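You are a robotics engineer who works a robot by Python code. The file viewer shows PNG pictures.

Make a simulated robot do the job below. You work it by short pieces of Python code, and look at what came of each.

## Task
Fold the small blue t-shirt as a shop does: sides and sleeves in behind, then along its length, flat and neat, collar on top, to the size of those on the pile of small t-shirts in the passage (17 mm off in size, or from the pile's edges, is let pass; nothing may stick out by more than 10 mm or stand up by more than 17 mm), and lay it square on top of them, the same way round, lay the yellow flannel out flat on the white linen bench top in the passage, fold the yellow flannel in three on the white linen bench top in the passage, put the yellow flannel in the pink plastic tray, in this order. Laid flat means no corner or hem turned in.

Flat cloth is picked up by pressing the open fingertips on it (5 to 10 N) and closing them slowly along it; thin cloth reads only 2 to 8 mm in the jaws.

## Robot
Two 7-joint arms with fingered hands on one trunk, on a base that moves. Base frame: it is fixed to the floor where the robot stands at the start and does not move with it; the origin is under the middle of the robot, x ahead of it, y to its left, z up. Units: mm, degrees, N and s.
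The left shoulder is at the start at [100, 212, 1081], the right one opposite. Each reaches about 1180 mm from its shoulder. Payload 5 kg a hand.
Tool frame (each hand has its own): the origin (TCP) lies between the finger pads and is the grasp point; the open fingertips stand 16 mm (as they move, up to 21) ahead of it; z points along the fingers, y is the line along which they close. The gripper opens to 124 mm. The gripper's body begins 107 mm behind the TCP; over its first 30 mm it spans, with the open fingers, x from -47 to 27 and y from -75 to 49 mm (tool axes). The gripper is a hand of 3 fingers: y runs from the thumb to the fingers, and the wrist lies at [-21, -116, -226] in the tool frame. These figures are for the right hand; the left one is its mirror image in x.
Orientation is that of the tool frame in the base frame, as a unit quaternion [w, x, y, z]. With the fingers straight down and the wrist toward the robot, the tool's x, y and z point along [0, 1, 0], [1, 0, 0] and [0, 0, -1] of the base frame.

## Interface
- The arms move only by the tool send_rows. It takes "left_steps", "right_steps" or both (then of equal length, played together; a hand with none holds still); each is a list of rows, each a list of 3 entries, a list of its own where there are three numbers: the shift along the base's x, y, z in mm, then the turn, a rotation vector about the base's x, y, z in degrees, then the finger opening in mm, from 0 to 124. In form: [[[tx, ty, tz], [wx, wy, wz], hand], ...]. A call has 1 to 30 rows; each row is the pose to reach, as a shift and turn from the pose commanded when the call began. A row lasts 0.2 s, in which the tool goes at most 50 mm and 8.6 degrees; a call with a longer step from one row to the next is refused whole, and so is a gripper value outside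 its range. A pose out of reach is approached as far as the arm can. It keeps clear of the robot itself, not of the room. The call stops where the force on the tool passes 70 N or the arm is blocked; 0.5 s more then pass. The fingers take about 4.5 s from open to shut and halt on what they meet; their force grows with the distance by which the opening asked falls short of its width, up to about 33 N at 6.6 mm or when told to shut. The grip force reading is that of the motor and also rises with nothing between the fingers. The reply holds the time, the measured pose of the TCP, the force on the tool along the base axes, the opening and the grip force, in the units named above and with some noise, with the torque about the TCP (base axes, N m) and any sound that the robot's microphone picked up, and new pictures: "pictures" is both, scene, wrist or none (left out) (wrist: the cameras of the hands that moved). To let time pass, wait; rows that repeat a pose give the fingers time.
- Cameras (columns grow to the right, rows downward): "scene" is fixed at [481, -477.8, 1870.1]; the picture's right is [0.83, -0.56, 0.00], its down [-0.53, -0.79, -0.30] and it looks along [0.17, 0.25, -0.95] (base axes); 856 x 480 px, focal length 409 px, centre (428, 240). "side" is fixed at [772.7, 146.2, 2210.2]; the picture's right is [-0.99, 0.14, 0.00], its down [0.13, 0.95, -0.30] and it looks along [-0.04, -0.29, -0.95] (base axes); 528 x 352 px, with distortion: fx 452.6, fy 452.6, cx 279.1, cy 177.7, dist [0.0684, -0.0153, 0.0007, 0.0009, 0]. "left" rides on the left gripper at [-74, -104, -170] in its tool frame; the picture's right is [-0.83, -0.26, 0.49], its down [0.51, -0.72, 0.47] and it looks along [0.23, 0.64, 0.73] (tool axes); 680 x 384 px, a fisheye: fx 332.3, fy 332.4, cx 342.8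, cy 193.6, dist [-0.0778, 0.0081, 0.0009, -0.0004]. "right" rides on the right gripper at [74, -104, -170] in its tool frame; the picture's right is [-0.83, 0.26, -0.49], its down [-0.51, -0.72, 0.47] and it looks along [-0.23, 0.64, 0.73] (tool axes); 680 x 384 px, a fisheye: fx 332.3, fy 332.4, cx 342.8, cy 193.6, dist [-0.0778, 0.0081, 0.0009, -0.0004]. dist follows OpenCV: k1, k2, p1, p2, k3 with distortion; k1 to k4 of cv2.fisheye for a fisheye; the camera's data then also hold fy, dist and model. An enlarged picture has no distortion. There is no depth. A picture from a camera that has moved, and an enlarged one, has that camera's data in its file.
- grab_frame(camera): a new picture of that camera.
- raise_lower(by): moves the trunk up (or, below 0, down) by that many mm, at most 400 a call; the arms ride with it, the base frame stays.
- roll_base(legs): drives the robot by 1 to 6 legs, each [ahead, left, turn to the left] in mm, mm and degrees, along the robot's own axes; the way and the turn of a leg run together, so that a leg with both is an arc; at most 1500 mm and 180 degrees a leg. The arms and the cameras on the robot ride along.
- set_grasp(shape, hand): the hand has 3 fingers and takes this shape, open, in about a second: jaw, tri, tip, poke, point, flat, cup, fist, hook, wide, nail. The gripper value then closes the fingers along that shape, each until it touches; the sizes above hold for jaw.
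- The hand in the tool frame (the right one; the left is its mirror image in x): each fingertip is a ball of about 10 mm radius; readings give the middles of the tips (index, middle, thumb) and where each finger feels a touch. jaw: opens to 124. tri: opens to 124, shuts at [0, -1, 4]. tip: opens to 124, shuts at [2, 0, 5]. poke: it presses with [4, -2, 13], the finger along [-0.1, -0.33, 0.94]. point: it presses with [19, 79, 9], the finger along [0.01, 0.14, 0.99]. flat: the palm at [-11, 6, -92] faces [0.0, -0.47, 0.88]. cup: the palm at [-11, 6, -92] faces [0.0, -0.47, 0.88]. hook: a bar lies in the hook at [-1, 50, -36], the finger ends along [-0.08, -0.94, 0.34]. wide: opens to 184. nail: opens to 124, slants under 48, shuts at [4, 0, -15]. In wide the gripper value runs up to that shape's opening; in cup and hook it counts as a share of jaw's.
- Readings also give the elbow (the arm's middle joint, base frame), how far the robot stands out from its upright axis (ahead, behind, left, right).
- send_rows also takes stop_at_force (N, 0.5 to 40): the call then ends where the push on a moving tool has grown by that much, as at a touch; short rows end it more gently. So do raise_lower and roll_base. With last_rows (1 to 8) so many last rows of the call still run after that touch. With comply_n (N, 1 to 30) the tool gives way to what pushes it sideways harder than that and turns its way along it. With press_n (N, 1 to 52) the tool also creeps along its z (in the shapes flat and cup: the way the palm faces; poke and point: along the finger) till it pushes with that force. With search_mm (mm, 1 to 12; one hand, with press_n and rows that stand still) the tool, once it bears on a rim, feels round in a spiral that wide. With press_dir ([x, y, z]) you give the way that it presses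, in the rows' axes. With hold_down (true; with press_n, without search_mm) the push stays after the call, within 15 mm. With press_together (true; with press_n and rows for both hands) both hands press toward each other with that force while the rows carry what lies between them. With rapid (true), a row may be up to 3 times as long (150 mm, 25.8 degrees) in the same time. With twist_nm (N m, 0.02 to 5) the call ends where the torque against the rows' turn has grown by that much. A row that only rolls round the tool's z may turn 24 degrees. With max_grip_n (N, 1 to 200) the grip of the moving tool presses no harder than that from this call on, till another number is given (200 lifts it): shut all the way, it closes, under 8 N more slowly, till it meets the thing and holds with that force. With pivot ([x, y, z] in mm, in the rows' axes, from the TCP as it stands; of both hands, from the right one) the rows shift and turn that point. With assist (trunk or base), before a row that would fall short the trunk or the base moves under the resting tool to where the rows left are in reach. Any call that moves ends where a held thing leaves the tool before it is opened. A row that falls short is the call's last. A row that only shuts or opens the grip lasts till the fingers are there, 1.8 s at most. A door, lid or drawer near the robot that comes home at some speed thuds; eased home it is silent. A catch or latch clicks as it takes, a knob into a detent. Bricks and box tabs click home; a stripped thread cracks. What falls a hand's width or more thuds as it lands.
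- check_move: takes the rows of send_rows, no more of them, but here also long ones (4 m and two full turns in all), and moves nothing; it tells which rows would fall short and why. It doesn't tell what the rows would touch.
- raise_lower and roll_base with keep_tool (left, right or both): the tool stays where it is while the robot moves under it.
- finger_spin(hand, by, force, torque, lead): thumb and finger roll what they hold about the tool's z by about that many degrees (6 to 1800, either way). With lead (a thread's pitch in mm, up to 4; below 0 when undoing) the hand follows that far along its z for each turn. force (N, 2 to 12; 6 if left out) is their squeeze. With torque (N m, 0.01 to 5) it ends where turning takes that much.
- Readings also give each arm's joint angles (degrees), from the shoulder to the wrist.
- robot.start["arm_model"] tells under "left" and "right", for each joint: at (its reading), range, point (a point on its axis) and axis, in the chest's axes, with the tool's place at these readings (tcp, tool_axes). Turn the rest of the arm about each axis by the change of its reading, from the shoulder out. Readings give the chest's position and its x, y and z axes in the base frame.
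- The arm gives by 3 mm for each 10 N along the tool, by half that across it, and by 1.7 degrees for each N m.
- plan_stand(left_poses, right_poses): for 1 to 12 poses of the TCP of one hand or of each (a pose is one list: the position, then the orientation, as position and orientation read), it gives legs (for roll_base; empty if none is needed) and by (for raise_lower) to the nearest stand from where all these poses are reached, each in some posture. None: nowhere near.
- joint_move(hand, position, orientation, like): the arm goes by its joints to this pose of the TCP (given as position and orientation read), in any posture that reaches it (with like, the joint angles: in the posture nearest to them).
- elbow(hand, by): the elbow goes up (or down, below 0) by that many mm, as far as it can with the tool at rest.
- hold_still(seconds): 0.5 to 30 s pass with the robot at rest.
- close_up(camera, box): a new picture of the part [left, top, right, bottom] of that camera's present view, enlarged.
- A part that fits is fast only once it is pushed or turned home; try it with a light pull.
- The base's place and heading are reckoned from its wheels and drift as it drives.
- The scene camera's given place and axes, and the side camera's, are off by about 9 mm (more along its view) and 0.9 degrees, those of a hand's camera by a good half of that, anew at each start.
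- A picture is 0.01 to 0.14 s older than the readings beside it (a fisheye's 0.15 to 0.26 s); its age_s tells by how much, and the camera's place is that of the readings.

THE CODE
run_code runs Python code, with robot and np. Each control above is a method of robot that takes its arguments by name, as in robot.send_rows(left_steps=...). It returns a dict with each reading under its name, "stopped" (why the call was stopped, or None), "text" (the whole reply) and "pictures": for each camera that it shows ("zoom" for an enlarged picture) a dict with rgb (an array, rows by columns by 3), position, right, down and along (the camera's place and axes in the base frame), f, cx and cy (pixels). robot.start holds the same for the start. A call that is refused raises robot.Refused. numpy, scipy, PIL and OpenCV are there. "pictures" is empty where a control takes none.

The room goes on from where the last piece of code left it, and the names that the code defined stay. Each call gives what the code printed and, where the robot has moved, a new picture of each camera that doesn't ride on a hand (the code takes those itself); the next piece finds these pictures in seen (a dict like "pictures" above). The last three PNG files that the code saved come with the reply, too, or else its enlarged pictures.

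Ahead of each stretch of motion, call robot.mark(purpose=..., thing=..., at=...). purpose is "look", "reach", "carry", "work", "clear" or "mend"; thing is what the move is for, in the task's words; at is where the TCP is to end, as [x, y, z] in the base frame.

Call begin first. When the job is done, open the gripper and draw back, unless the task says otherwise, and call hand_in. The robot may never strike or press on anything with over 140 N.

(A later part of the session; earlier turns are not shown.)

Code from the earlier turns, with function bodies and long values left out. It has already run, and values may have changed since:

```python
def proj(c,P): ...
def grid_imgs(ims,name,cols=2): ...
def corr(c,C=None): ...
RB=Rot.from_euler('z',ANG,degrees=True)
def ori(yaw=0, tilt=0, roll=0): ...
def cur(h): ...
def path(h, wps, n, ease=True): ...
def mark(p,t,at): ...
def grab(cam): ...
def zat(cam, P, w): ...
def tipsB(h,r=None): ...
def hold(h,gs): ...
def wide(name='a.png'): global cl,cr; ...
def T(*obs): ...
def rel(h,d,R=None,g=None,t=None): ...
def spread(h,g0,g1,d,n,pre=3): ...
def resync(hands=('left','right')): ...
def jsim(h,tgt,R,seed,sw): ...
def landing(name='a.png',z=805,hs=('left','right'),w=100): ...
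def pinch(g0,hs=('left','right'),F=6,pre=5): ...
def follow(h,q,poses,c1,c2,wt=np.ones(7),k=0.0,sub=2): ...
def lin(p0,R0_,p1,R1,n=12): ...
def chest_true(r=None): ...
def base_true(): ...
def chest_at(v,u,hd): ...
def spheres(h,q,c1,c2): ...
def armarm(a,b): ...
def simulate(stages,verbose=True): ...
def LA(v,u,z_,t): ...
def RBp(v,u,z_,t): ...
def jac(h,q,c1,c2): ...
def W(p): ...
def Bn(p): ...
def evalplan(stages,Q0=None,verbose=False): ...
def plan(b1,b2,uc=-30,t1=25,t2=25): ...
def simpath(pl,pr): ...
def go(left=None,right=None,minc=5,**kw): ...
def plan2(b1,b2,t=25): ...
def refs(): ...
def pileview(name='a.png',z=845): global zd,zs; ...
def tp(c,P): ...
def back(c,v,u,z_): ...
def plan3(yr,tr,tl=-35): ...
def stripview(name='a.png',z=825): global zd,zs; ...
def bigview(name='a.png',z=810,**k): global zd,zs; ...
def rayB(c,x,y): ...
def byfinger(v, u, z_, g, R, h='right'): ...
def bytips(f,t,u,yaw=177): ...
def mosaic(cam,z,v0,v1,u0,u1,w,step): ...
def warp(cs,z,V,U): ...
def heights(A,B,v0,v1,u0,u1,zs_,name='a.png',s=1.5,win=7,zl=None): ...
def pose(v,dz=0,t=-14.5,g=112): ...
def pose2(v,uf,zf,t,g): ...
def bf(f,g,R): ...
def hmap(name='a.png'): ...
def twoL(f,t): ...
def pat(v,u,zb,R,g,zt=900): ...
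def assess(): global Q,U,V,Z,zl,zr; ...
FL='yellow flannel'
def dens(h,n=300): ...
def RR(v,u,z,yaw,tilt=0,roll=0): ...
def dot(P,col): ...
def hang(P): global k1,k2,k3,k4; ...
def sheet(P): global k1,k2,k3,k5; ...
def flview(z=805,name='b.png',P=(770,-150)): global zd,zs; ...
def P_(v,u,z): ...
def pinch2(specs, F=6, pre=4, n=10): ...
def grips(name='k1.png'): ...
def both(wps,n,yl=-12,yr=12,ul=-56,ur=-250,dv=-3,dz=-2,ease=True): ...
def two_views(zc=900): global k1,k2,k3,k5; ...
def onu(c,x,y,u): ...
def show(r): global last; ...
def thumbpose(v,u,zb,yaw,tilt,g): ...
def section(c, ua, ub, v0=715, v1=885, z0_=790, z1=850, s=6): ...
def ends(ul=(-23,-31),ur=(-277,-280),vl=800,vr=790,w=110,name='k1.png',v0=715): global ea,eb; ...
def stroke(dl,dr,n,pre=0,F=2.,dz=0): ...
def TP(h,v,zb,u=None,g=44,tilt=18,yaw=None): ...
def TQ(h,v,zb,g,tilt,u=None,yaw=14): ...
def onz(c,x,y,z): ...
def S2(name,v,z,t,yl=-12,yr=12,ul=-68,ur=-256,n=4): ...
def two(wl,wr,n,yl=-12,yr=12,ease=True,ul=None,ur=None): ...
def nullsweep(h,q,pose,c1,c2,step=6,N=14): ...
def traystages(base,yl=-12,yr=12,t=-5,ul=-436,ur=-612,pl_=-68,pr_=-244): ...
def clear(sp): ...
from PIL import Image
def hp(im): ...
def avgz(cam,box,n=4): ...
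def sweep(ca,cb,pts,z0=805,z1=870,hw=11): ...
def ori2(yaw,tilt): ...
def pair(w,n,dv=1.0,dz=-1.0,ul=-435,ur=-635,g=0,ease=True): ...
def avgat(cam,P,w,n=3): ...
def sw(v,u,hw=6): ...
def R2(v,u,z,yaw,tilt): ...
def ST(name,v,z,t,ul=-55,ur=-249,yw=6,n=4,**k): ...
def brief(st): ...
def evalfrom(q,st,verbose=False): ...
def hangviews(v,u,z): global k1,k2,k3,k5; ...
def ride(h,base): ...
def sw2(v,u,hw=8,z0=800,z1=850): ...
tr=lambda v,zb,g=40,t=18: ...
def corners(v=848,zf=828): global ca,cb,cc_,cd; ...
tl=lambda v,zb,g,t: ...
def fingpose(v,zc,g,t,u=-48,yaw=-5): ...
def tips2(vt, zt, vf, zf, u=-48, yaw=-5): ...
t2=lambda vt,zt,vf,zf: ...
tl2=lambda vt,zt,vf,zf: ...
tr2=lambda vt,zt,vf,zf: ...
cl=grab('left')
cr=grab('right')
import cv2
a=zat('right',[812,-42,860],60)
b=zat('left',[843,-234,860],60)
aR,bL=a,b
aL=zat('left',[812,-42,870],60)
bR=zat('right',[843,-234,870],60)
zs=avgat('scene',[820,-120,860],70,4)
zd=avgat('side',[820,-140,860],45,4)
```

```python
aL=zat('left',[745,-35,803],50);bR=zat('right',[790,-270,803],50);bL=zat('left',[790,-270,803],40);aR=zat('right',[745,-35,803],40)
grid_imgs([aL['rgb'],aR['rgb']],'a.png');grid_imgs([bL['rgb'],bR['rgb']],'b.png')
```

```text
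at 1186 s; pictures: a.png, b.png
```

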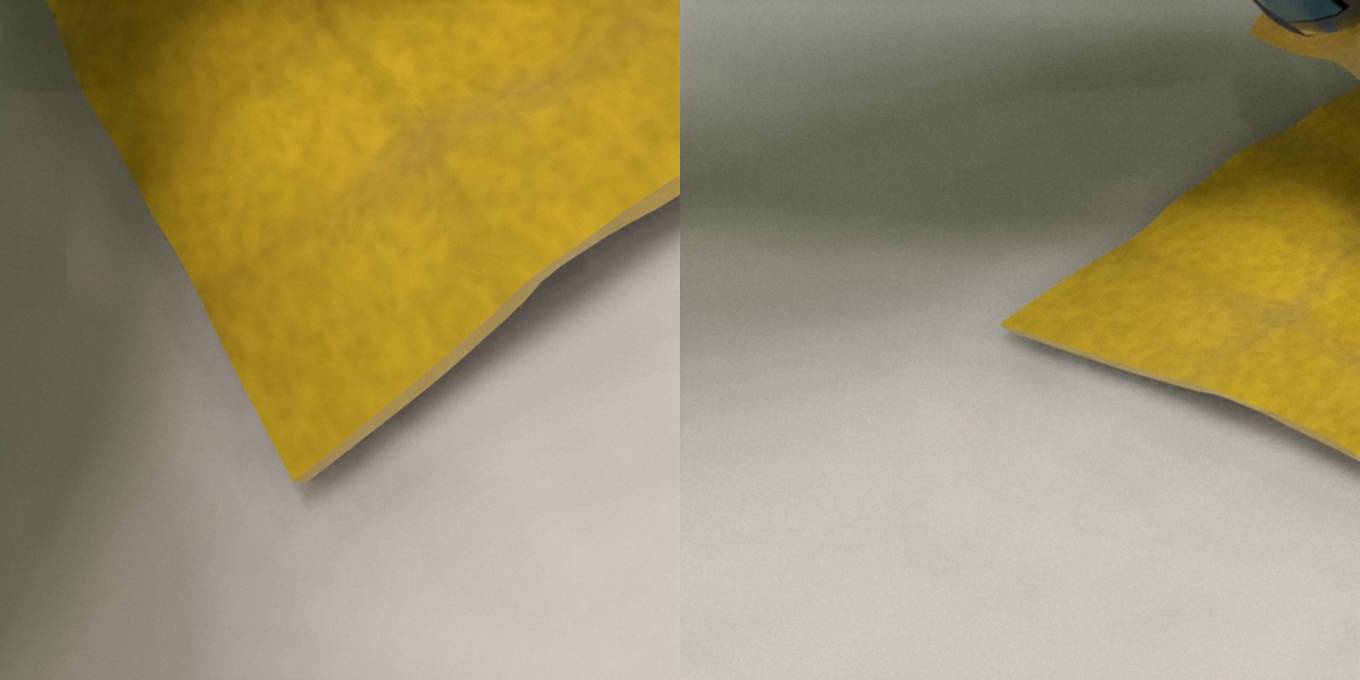

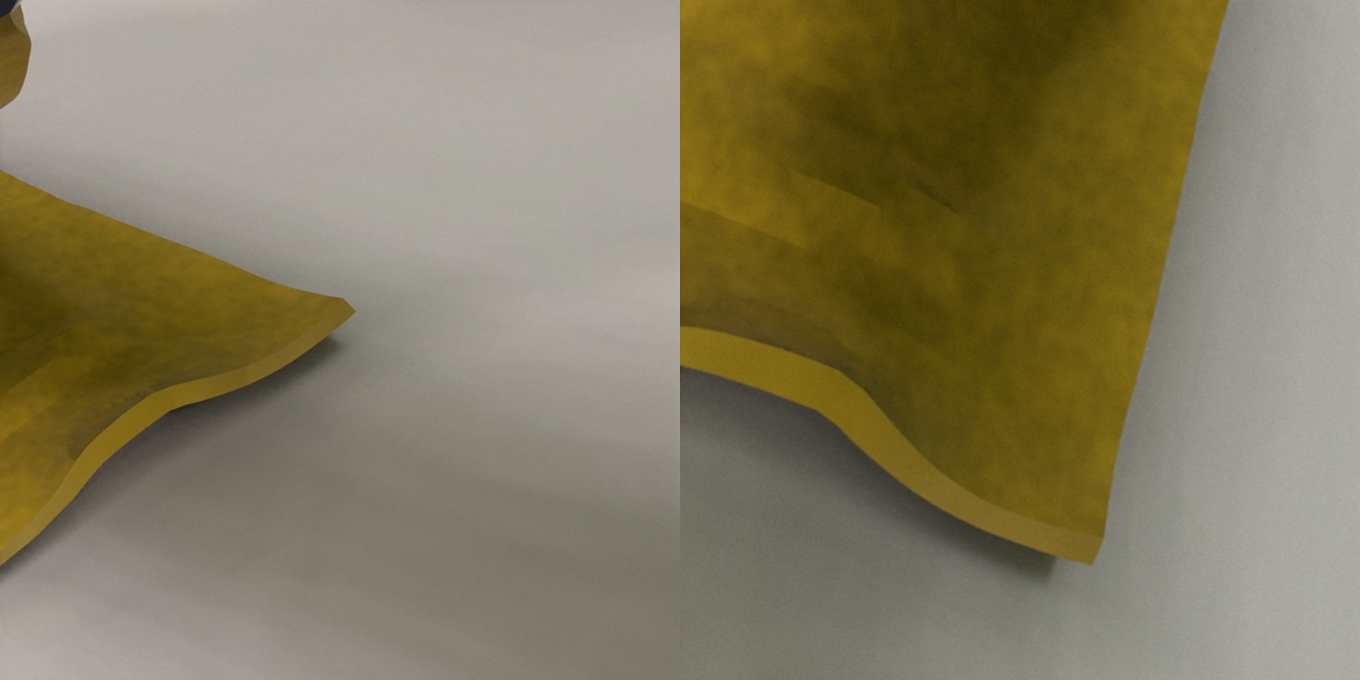

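```python
HL=T((aL,297,482),(aR,1001-680,325));HR=T((bL,354,312),(bR,1093-680,564));print(HL,HR)
print(onz(aL,297,482,805),onz(bR,1093-680,564,807))
def setframe(A,B):
    global F0,FT,FN,FA
    F0=np.array(A[:2],float);d=np.array(B[:2],float)-F0;FT=d/np.linalg.norm(d);FN=np.array([-FT[1],FT[0]]);FA=np.degrees(np.arctan2(FN[1],FN[0]));print('len',np.linalg.norm(d).round(1),'yaw',FA.round(1))
def G(n,t,z): return np.r_[F0+FN*n+FT*t,z]
def Gi(p): d=np.array(p[:2])-F0;return np.array([d@FN,d@FT,p[2]]).round(1)
setframe(HL[0],HR[0])
print(Gi(cur('left')[0]),Gi(cur('right')[0]),Gi([788.5,-33.1,871.3]),Gi([843.2,-259.8,847.3]))
```

```text
(array([734.5, -36.1, 821. ]), [1.4, 1.4]) (array([ 781.7, -276.8,  816.4]), [2.4, 2.4])
[739. -30. 805.] [ 782.2 -281.5  807. ]
len 245.3 yaw 11.1
[ 74.3  21.1 893.8] [ 68.6 214.6 894. ] [ 53.6   7.4 871.3] [ 63.6 240.4 847.3]
at 1186 s; pictures: none, as the robot has not moved
```

```python
setframe([737,-28],[783,-281])
print(Gi(cur('left')[0]),Gi(cur('right')[0]))
mark('mend',FL,G(104,23,838))
L=path('left',[(G(64,26,866),ori(2,0),0,1),(G(72,24,843),ori(3,-4),0,2),(G(102,23,837),ori(4,-6),0,3.2)],10)
R_=path('right',[(G(62,224,868),ori(11,0),0,1),(G(74,226,847),ori(12,-4),0,2),(G(108,227,840),ori(12,-6),0,3.2)],10)
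r=go(left=L,right=R_)
a=zat('left',G(90,70,820),150);b=zat('right',G(90,190,820),150)
grid_imgs([a['rgb'],b['rgb']],'a.png')
flview(P=(830,-150))
```

```text
len 257.1 yaw 10.3
[ 70.7  27.6 893.8] [ 67.6 221.2 894. ]
sim left [  3  84  36 112  65 -72  46] err 0 (54, 'elbow/Lwall')
sim right [123 -14 -86  65  62 -72  49] err 0 (94, 'knuck/bench')
sim arm-arm (19, 'cam/cam')
t 1188.7 stopped None
  left [841.5 -32.7 836. ] F [-0.3 -0.2 -0.7] w 0.0 g 32.6 elb [ 386.  235. 1043.] [  4  84  35 112  64 -72  46]
  right [ 884.  -231.9  839.3] F [-1.6  0.4 -1.8] w 0.0 g 32.9 elb [ 534. -628. 1055.] [123 -14 -86  65  62 -72  49]
at 1189 s; pictures: scene, side, a.png, b.png
```

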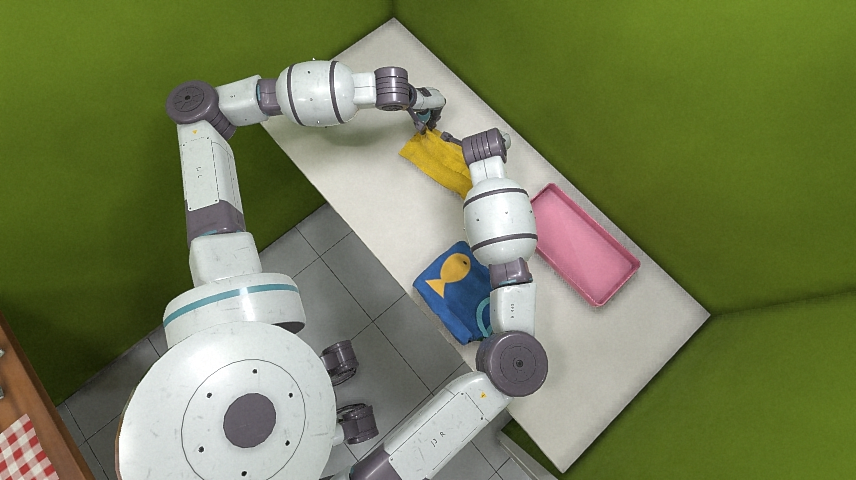

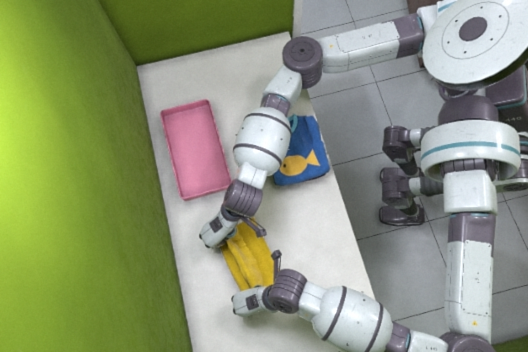

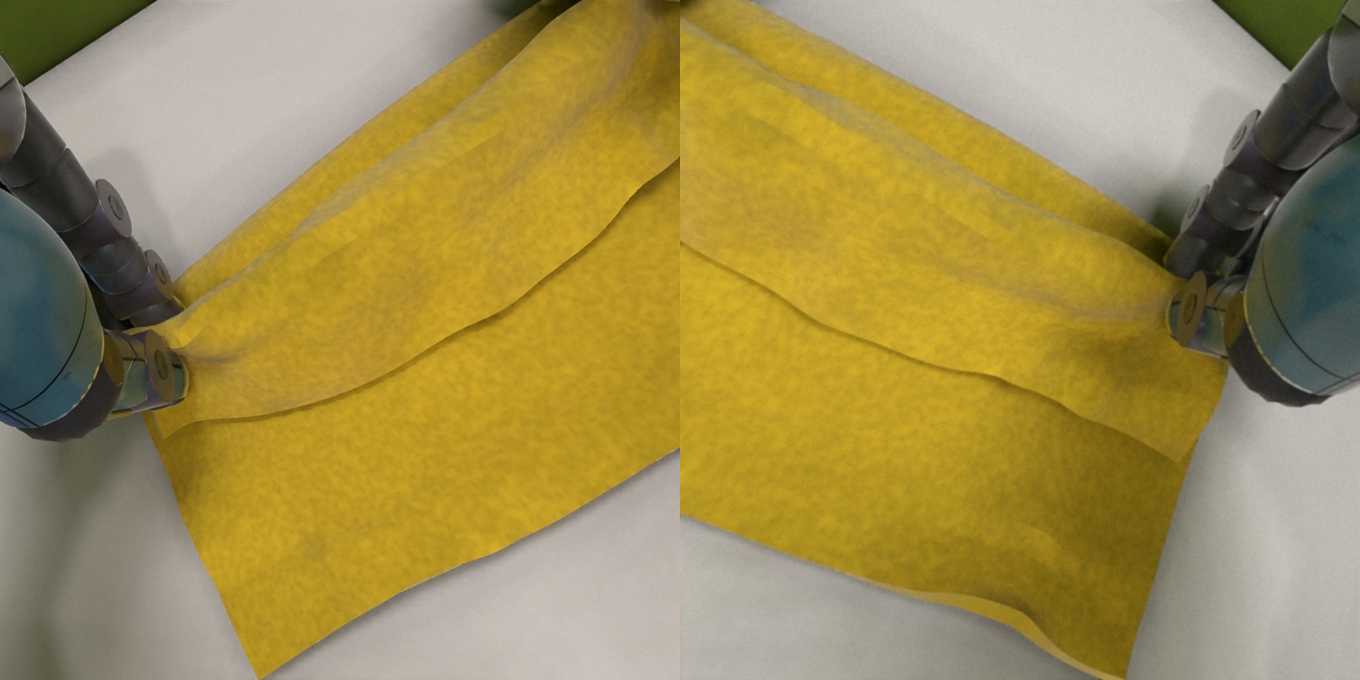

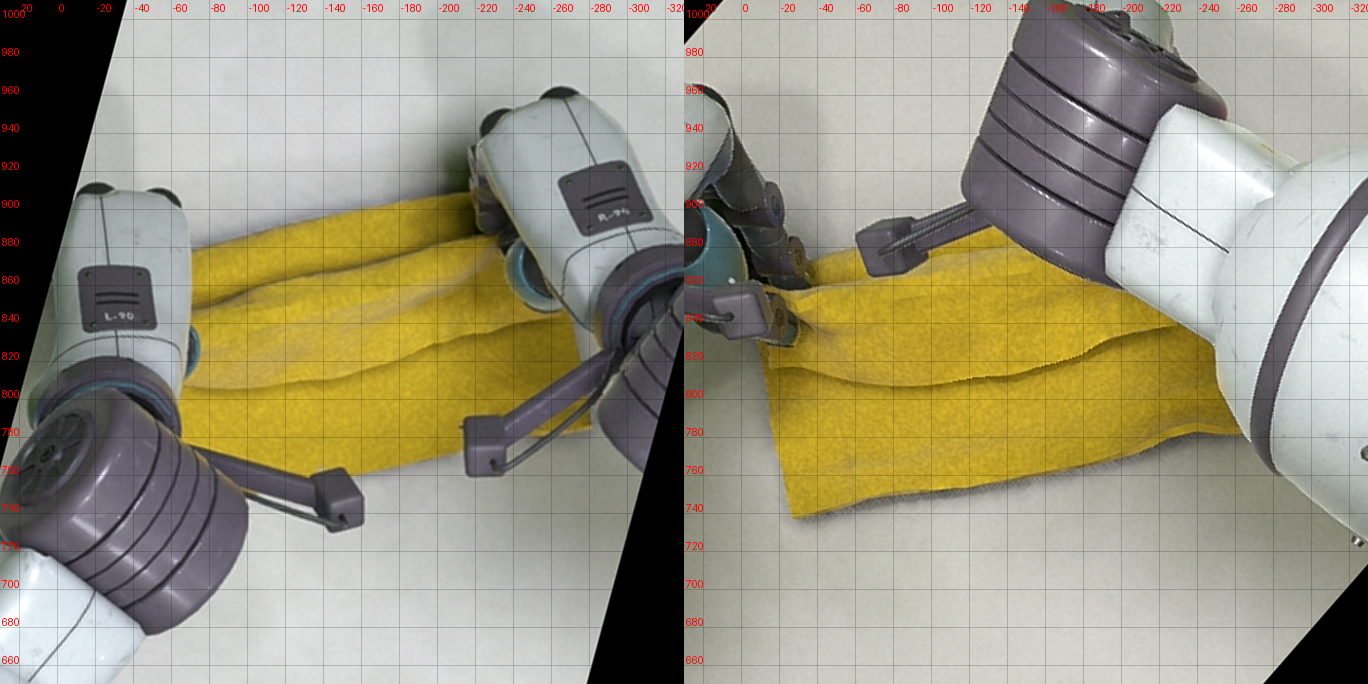

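```python
mark('work',FL,G(140,23,832))
L=path('left',[(G(122,23,837),ori(5,-5),0,1),(G(138,23,833),ori(6,-4),0,2)],6)
R_=path('right',[(G(132,228,840),ori(12,-5),0,1),(G(154,229,836),ori(12,-4),0,2)],6)
r=go(left=L,right=R_)
def gtop(c,z,n0=-30,n1=230,t0=-40,t1=300,s=2.0):
    # ortho view in the flannel frame
    nn=np.arange(n1,n0,-1/s);tt=np.arange(t0,t1,1/s);TT,NN=np.meshgrid(tt,nn)
    P=np.c_[F0[0]+FN[0]*NN.ravel()+FT[0]*TT.ravel(),F0[1]+FN[1]*NN.ravel()+FT[1]*TT.ravel(),np.full(NN.size,z)]
    uv=np.array(proj(corr(c),W(P)),np.float32).reshape(NN.shape+(2,))
    im=cv2.remap(np.ascontiguousarray(c['rgb']),uv[...,0],uv[...,1],cv2.INTER_CUBIC)
    ov=im.copy()
    for n in range(int(np.ceil(n0/20))*20,n1,20):
        y=int((n1-n)*s);cv2.line(ov,(0,y),(im.shape[1],y),(0,0,0),1);cv2.putText(im,str(n),(2,y-2),0,0.4,(255,0,0),1)
    for t in range(int(np.ceil(t0/20))*20,t1,20):
        x=int((t-t0)*s);cv2.line(ov,(x,0),(x,im.shape[0]),(0,0,0),1);cv2.putText(im,str(t),(x+2,12),0,0.35,(255,0,0),1)
    return cv2.addWeighted(im,0.8,ov,0.2,0)
def gview(z=806,wrist=True,nc=100,**kw):
    global zs,zd,cl,cr
    zs=zat('scene',G(nc,130,z),110);zd=zat('side',G(nc,130,z),70)
    grid_imgs([gtop(c,z,**kw) for c in(zd,zs)],'b.png')
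    if wrist:
        cl=zat('left',G(nc,80,815),170);cr=zat('right',G(nc,180,815),170);grid_imgs([cl['rgb'],cr['rgb']],'a.png')
gview(810)
```

```text
sim left [  3  89  33 108  64 -66  49] err 0 (61, 'elbow/Lwall')
sim right [122 -18 -86  55  62 -67  44] err 0 (60, 'knuck/back')
sim arm-arm (21, 'cam/cam')
t 1190.4 stopped None
  left [876.8 -26.4 833.5] F [ 0.4 -1.8 -0.3] w 0.0 g 33.2 elb [ 405.  229. 1074.] [  3  89  32 108  65 -66  49]
  right [ 929.5 -226.4  835.9] F [-2.4  1.9 -1.9] w 0.0 g 33.1 elb [ 534. -592. 1056.] [123 -18 -86  55  62 -67  43]
at 1190 s; pictures: scene, side, b.png, a.png
```

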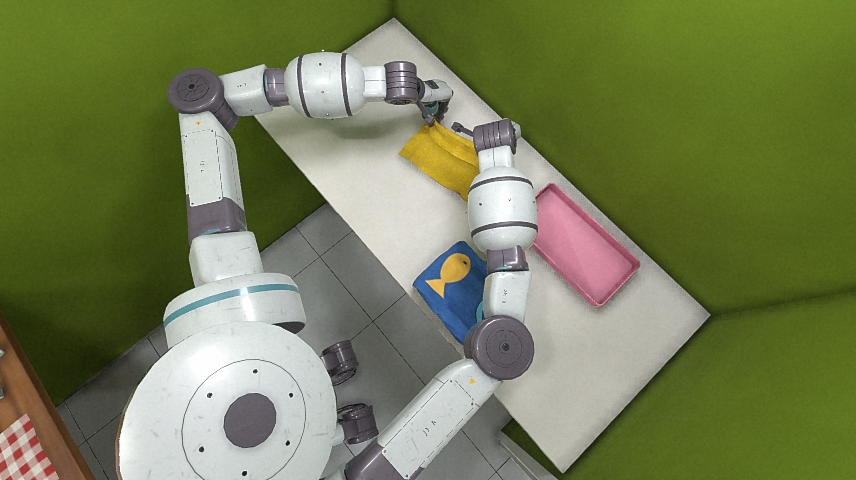

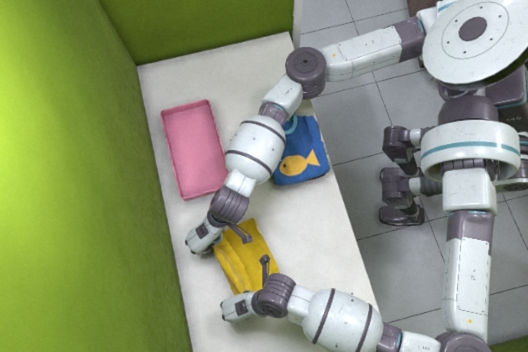

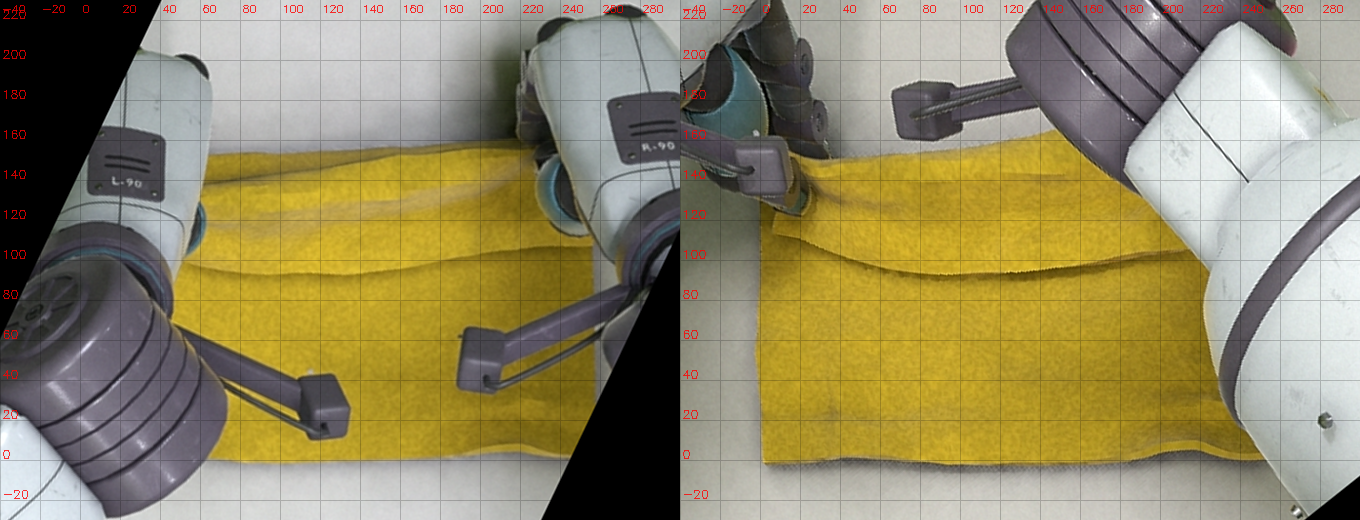

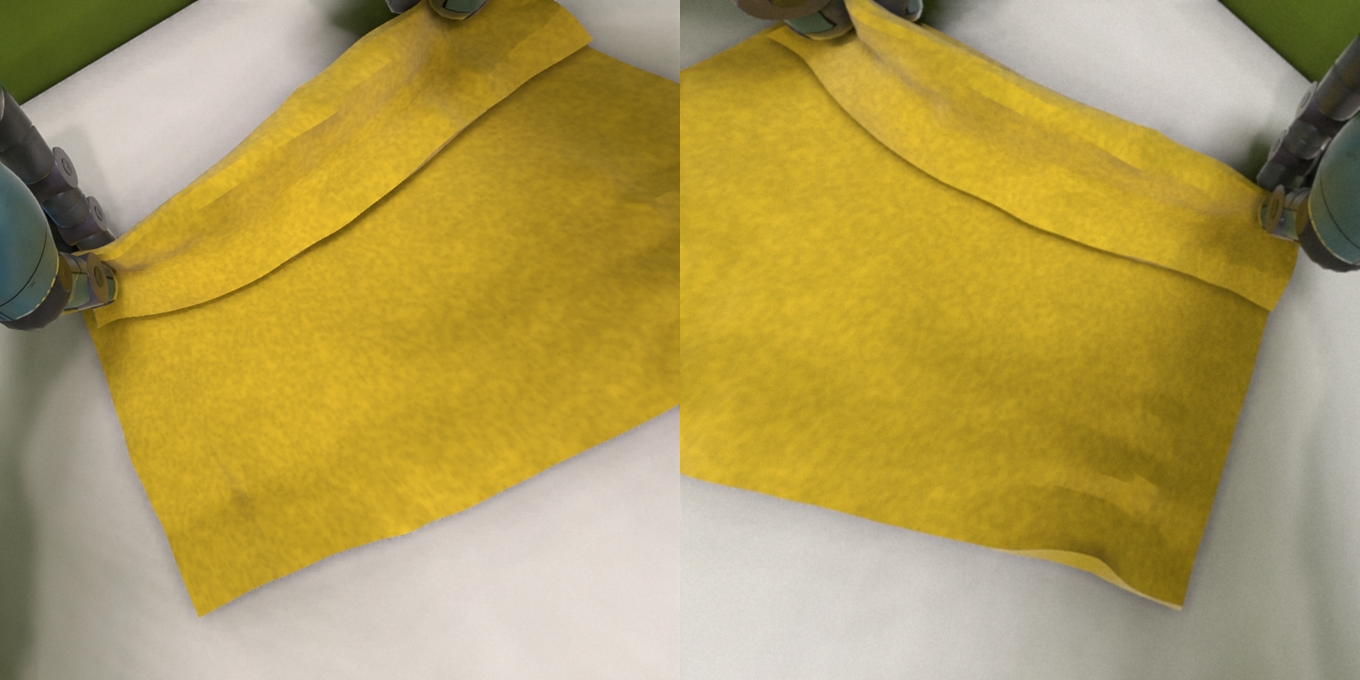

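```python
def tipsG(nt,zt,nf,zf,t,yaw):
    d=np.hypot(nf-nt,zf-zt);tl_=np.degrees(np.arctan2(zf-zt,nf-nt));R=ori(yaw,tl_)
    return G((nt+nf)/2,t,(zt+zf)/2)-RB.inv().apply(R.apply([0,0,4.5])),R,max(d-20.5,0)
print([Gi(p) for p in tipsB('left')],[Gi(p) for p in tipsB('right')])
mark('work',FL,G(133,24,825))
L=path('left',[(G(133,24,825),ori(6,-2),0,1)],3)
R_=path('right',[(G(151,226,825),ori(12,-2),0,1)],3)
for k in range(1,8):
    s=k/7
    L.append(tipsG(122.5,820.5,143+36*s,820+13*s,24,6));R_.append(tipsG(140.5,820.5,161+33*s,820+13*s,226,12))
r=go(left=L,right=R_)
gview(810)
```

```text
[array([141.4,  33.1, 826.8]), array([144.6,  14.4, 826.5]), array([123.5,  23.6, 830.5])] [array([164.5, 222.8, 830.6]), array([162.1, 245.3, 832.1]), array([148.1, 230.8, 834.6])]
sim left [  3  80  33 115  43 -60  57] err 0 (56, 'elbow/Lwall')
sim right [121 -12 -91  68  43 -58  61] err 0 (62, 'knuck/back')
sim arm-arm (20, 'cam/cam')
t 1192.9 stopped None
  left [888.5 -24.  831. ] F [ 0.2 -0.2 -0.7] w 35.3 g 0.1 elb [ 366.  239. 1015.] [  2  80  34 115  43 -60  56]
  right [ 940.8 -221.   830.6] F [-1.1  0.1 -1.7] w 31.0 g 0.1 elb [ 531. -640. 1038.] [121 -12 -91  68  43 -58  61]
at 1193 s; pictures: scene, side, b.png, a.png
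```

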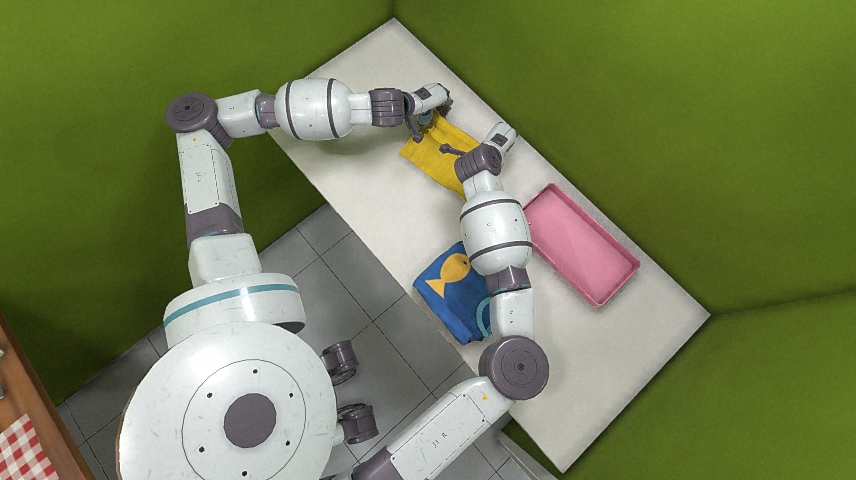

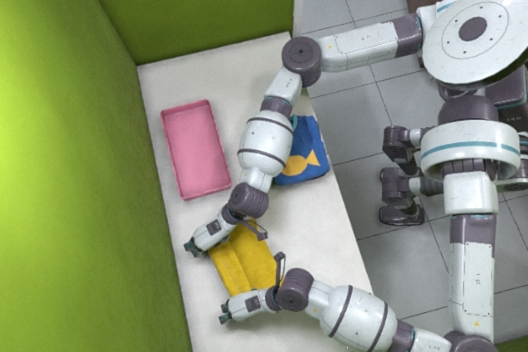

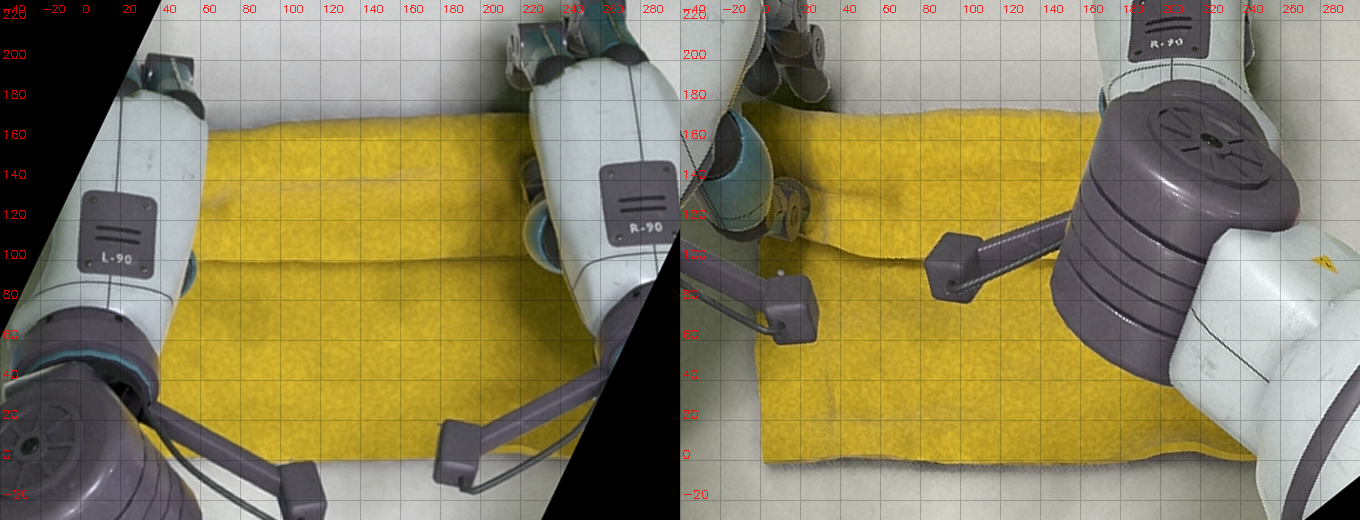

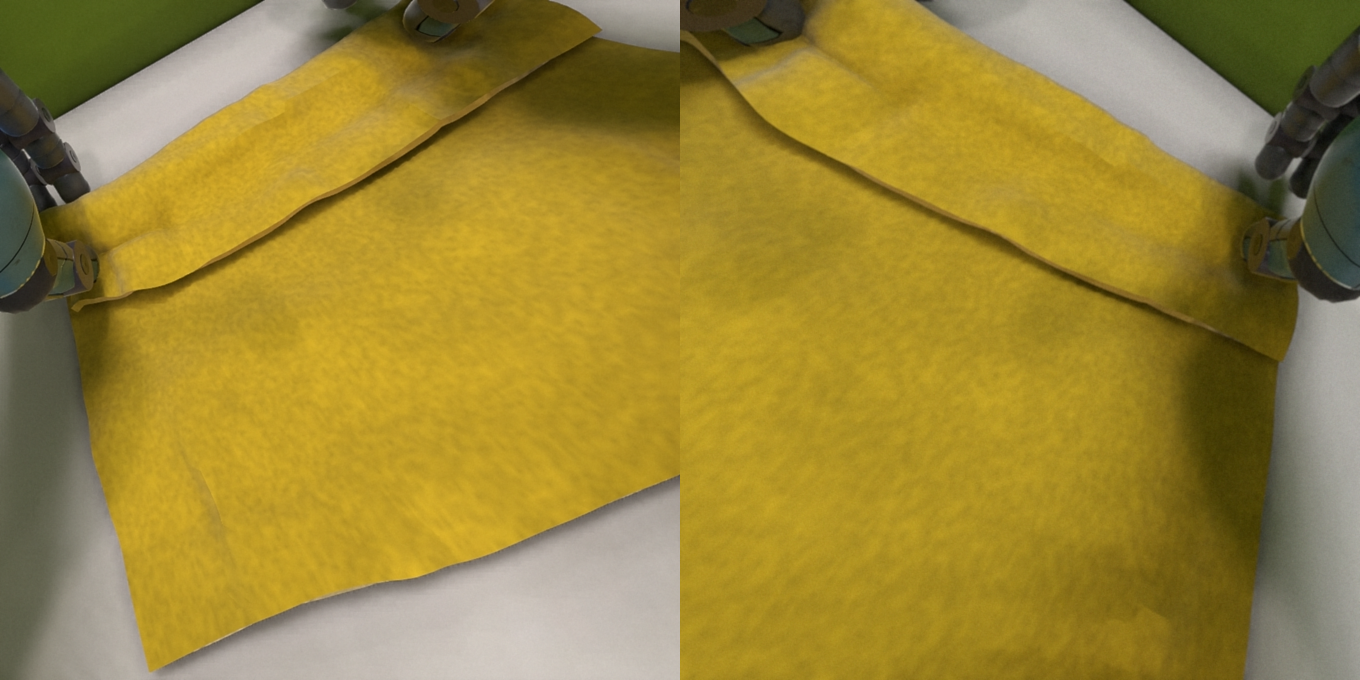

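```python
mark('reach',FL,G(130,26,855))
L=path('left',[(G(150,24,843),ori(6,10),38,1),(G(128,25,856),ori(6,6),41,2)],5)
R_=path('right',[(G(166,226,843),ori(12,11),36,1),(G(136,227,856),ori(12,6),41,2)],5)
r=go(left=L,right=R_)
gview(810)
```

```text
sim left [  3  81  37 115  52 -67  52] err 0 (56, 'elbow/Lwall')
sim right [124 -12 -88  70  52 -64  56] err 0 (70, 'barrel/pile')
sim arm-arm (20, 'cam/cam')
t 1194.3 stopped None
  left [867.1 -29.6 856.4] F [-0.  -0.2 -0.4] w 41.6 g 0.1 elb [ 370.  238. 1021.] [  4  81  37 116  52 -67  52]
  right [ 911.9 -227.4  856.1] F [-1.  -0.3 -1.3] w 40.7 g 0.1 elb [ 533. -645. 1060.] [124 -12 -88  70  52 -64  57]
at 1194 s; pictures: scene, side, b.png, a.png
```

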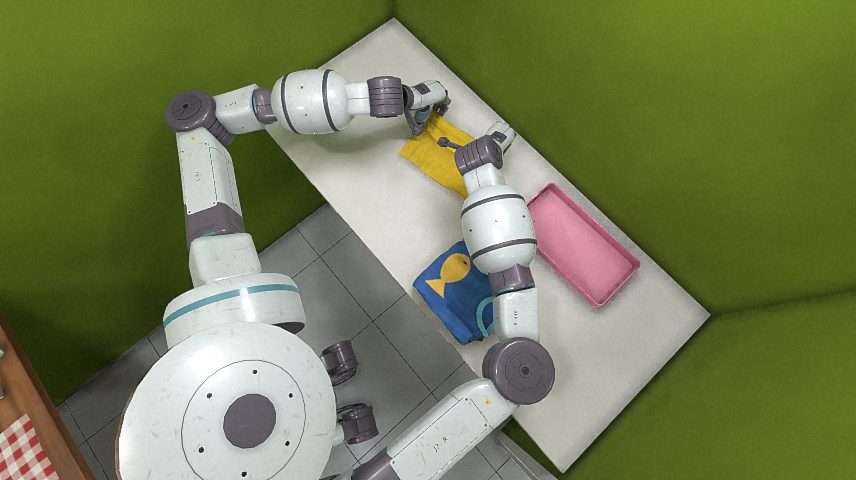

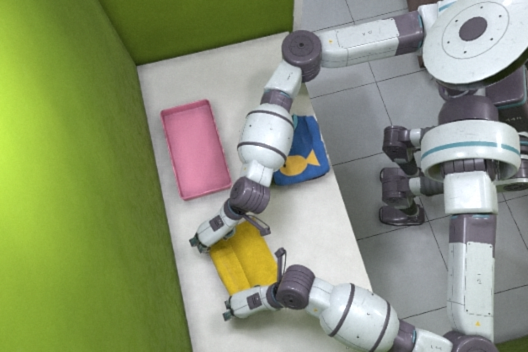

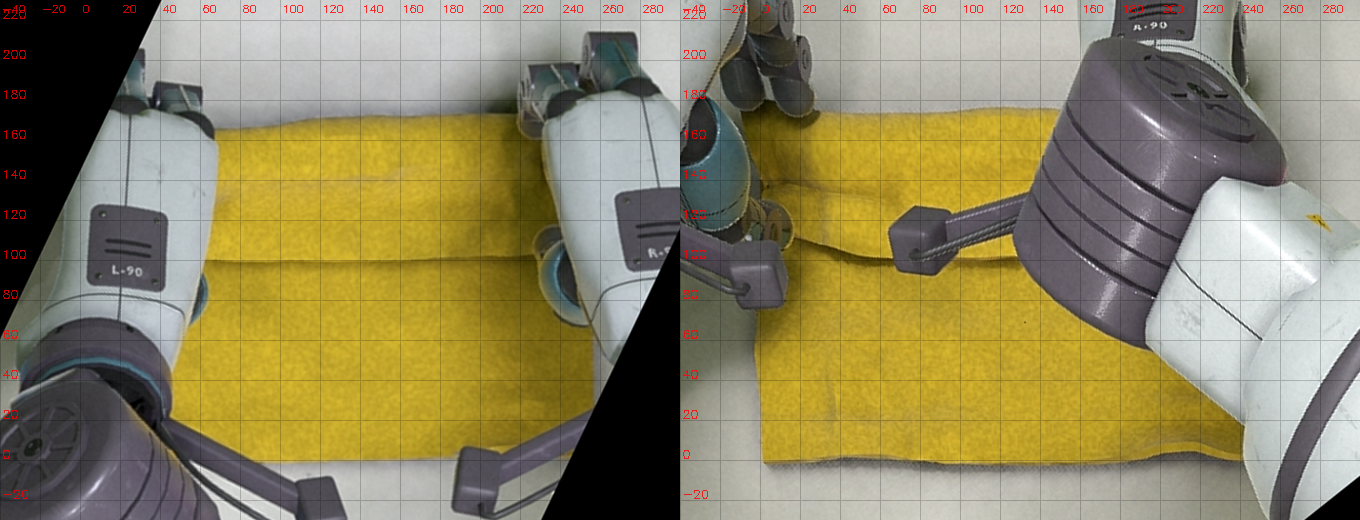

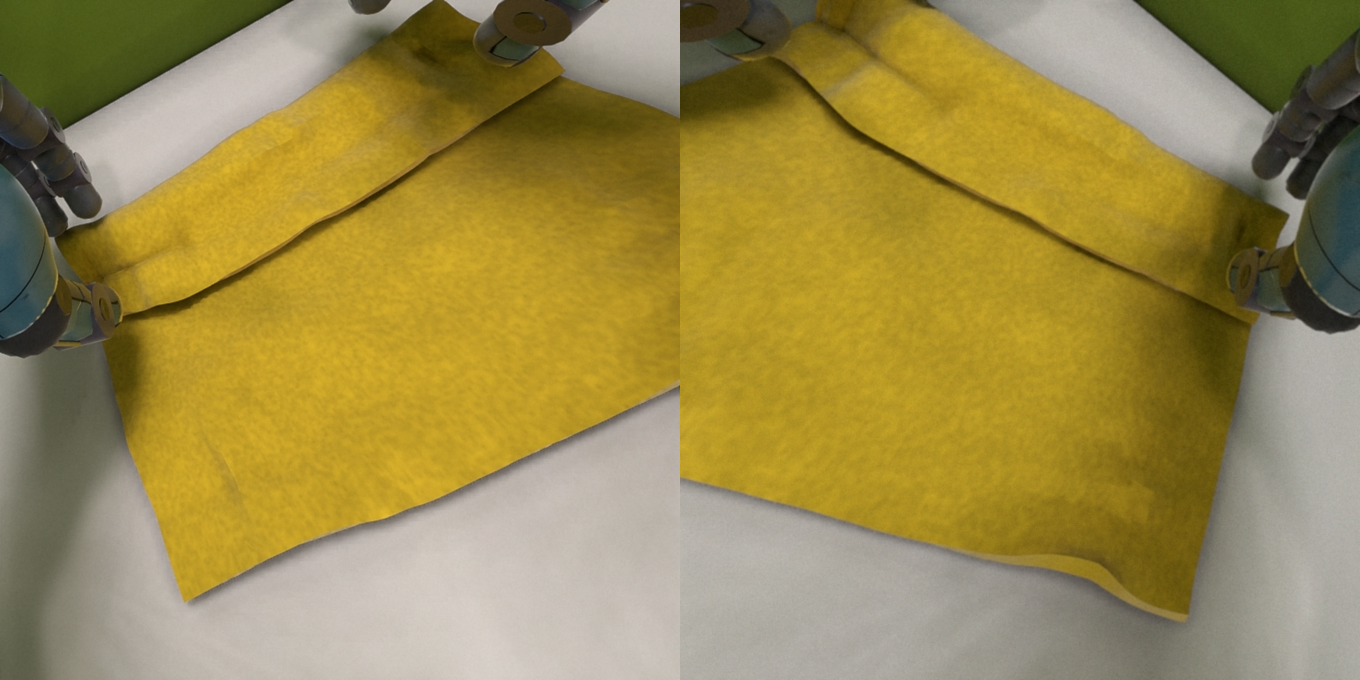

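```python
mark('reach',FL,G(28,28,823))
L=path('left',[(G(60,27,850),ori(7,4),41,1),(G(29,28,835),ori(8,3),41,1.7),(G(27.5,28,823),ori(8,3),41,2.2)],9)
R_=path('right',[(G(62,228,850),ori(12,4),41,1),(G(31,229,835),ori(12,3),41,1.7),(G(29.5,229,823),ori(12,3),41,2.2)],9)
r=go(left=L,right=R_)
print([Gi(p) for p in tipsB('left')],[Gi(p) for p in tipsB('right')])
gview(808,wrist=False)
cl=zat('left',G(40,28,808),110);cr=zat('right',G(40,229,808),110);grid_imgs([cl['rgb'],cr['rgb']],'a.png')
c1=zat('right',G(120,20,808),55);c2=zat('left',G(20,230,808),55);grid_imgs([c1['rgb'],c2['rgb']],'c.png')
```

```text
sim left [  1  71  41 129  47 -78  54] err 0 (54, 'elbow/Lwall')
sim right [122  -4 -90  90  49 -72  67] err 0 (79, 'barrel/pile')
sim arm-arm (13, 'cam/cam')
t 1196.6 stopped None
  left [770.1 -50.7 823.2] F [-0.2  0.  -0.7] w 41.8 g 0.0 elb [314. 242. 952.] [  1  70  40 129  47 -78  54]
  right [ 806.2 -247.5  823.4] F [-0.8 -0.5 -1.9] w 40.7 g 0.1 elb [ 522. -707. 1045.] [122  -4 -90  90  49 -72  67]
[array([ 59.4,  38.2, 820.1]), array([ 60.1,  14.9, 820. ]), array([ -1.9,  27.3, 818.1])] [array([ 58.3, 219.1, 819.9]), array([ 58.9, 243.7, 820.2]), array([ -2.3, 229.6, 817.6])]
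at 1197 s; pictures: scene, side, b.png, a.png, c.png
```

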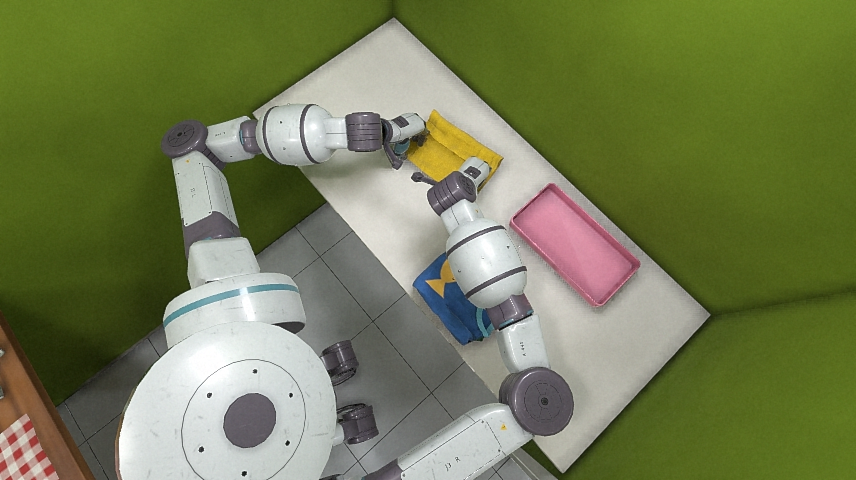

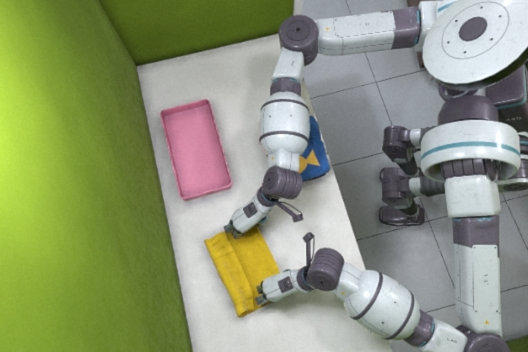

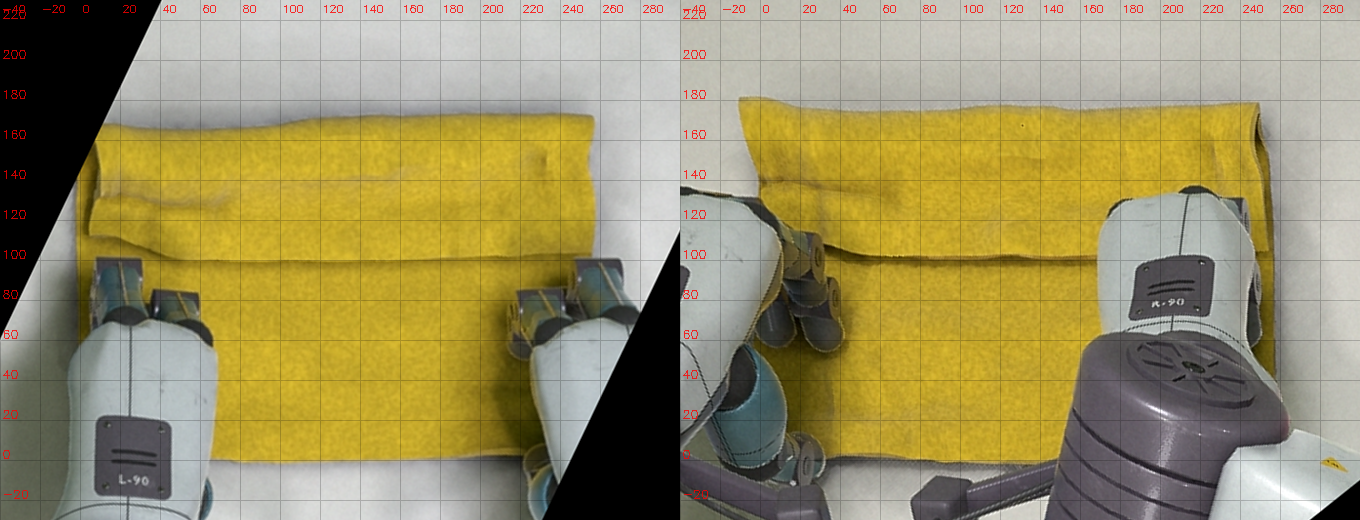

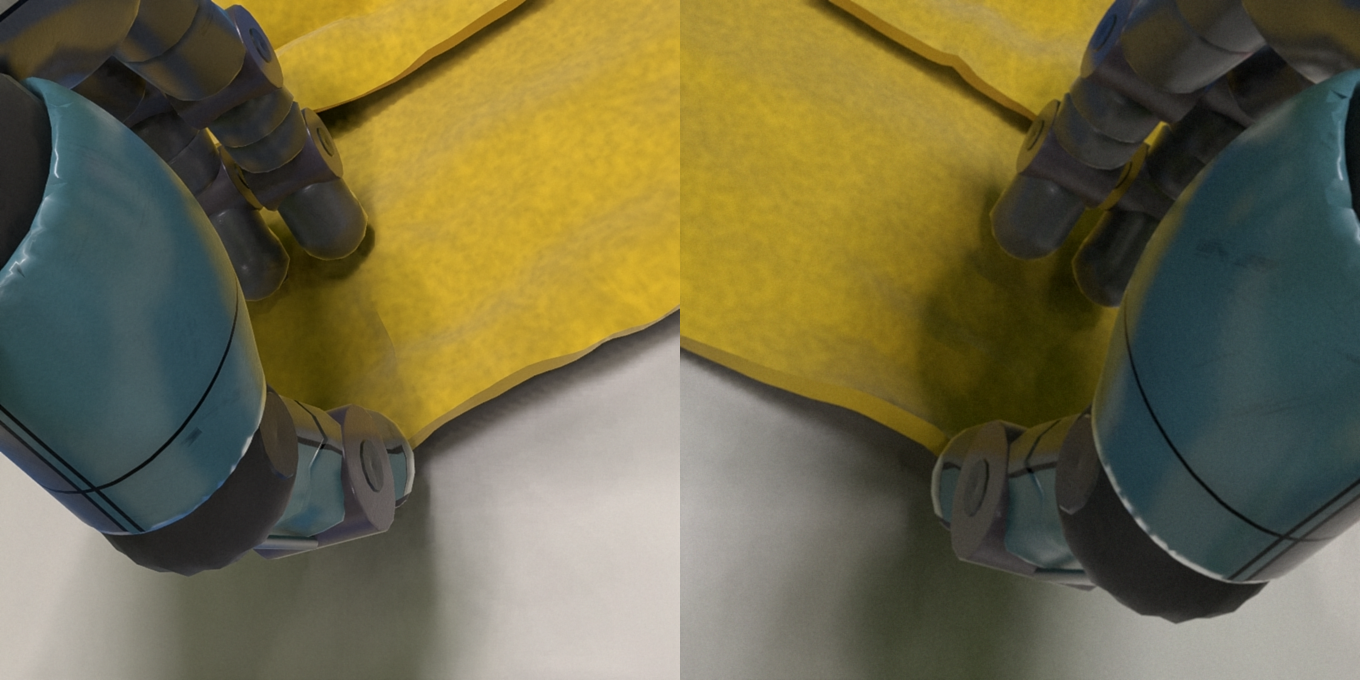

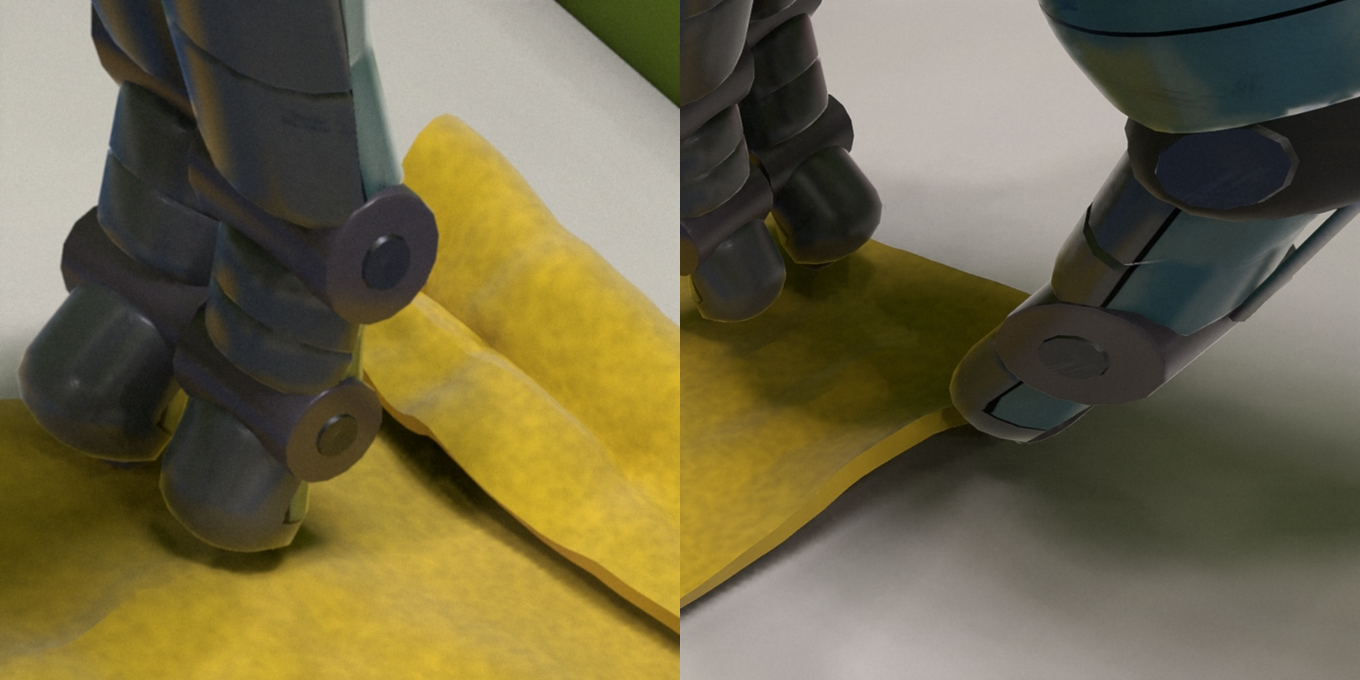

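```python
mark('reach',FL,G(8,28,818))
sp={}
for h in('left','right'):
    p,R,g=cur(h);yv=RB.inv().apply(R.apply([0,1,0]));yv[2]=0;yv/=np.linalg.norm(yv)
    sp[h]=(p,R,41.,-20*yv)
r=pinch2(sp,F=6,pre=5,n=10)
print([Gi(p) for p in tipsB('left')],[Gi(p) for p in tipsB('right')])
cl=zat('left',G(10,28,812),100);cr=zat('right',G(10,229,812),100);grid_imgs([cl['rgb'],cr['rgb']],'a.png')
c1=zat('right',G(10,28,815),50);c2=zat('left',G(10,229,815),50);grid_imgs([c1['rgb'],c2['rgb']],'c.png')
gview(808,wrist=False,nc=60,n0=-60,n1=200)
```

```text
t 1200.5 stopped None
  left [749.2 -54.  815.4] F [-0.4 -1.7  4.7] w 5.5 g 33.0 elb [298. 239. 936.] [  0  68  41 131  45 -79  54]
  right [ 787.4 -252.3  814.8] F [-0.2 -0.8  8.2] w 5.3 g 33.1 elb [ 518. -718. 1035.] [121  -3 -90  93  47 -73  69]
[array([ 17.3,  43. , 813.1]), array([ 17.7,  12.1, 813.1]), array([  1.7,  28.4, 813.9])] [array([ 22.3, 217.6, 811. ]), array([ 19.4, 246. , 813.5]), array([  3.2, 227. , 813.6])]
at 1201 s; pictures: scene, side, a.png, c.png, b.png
```

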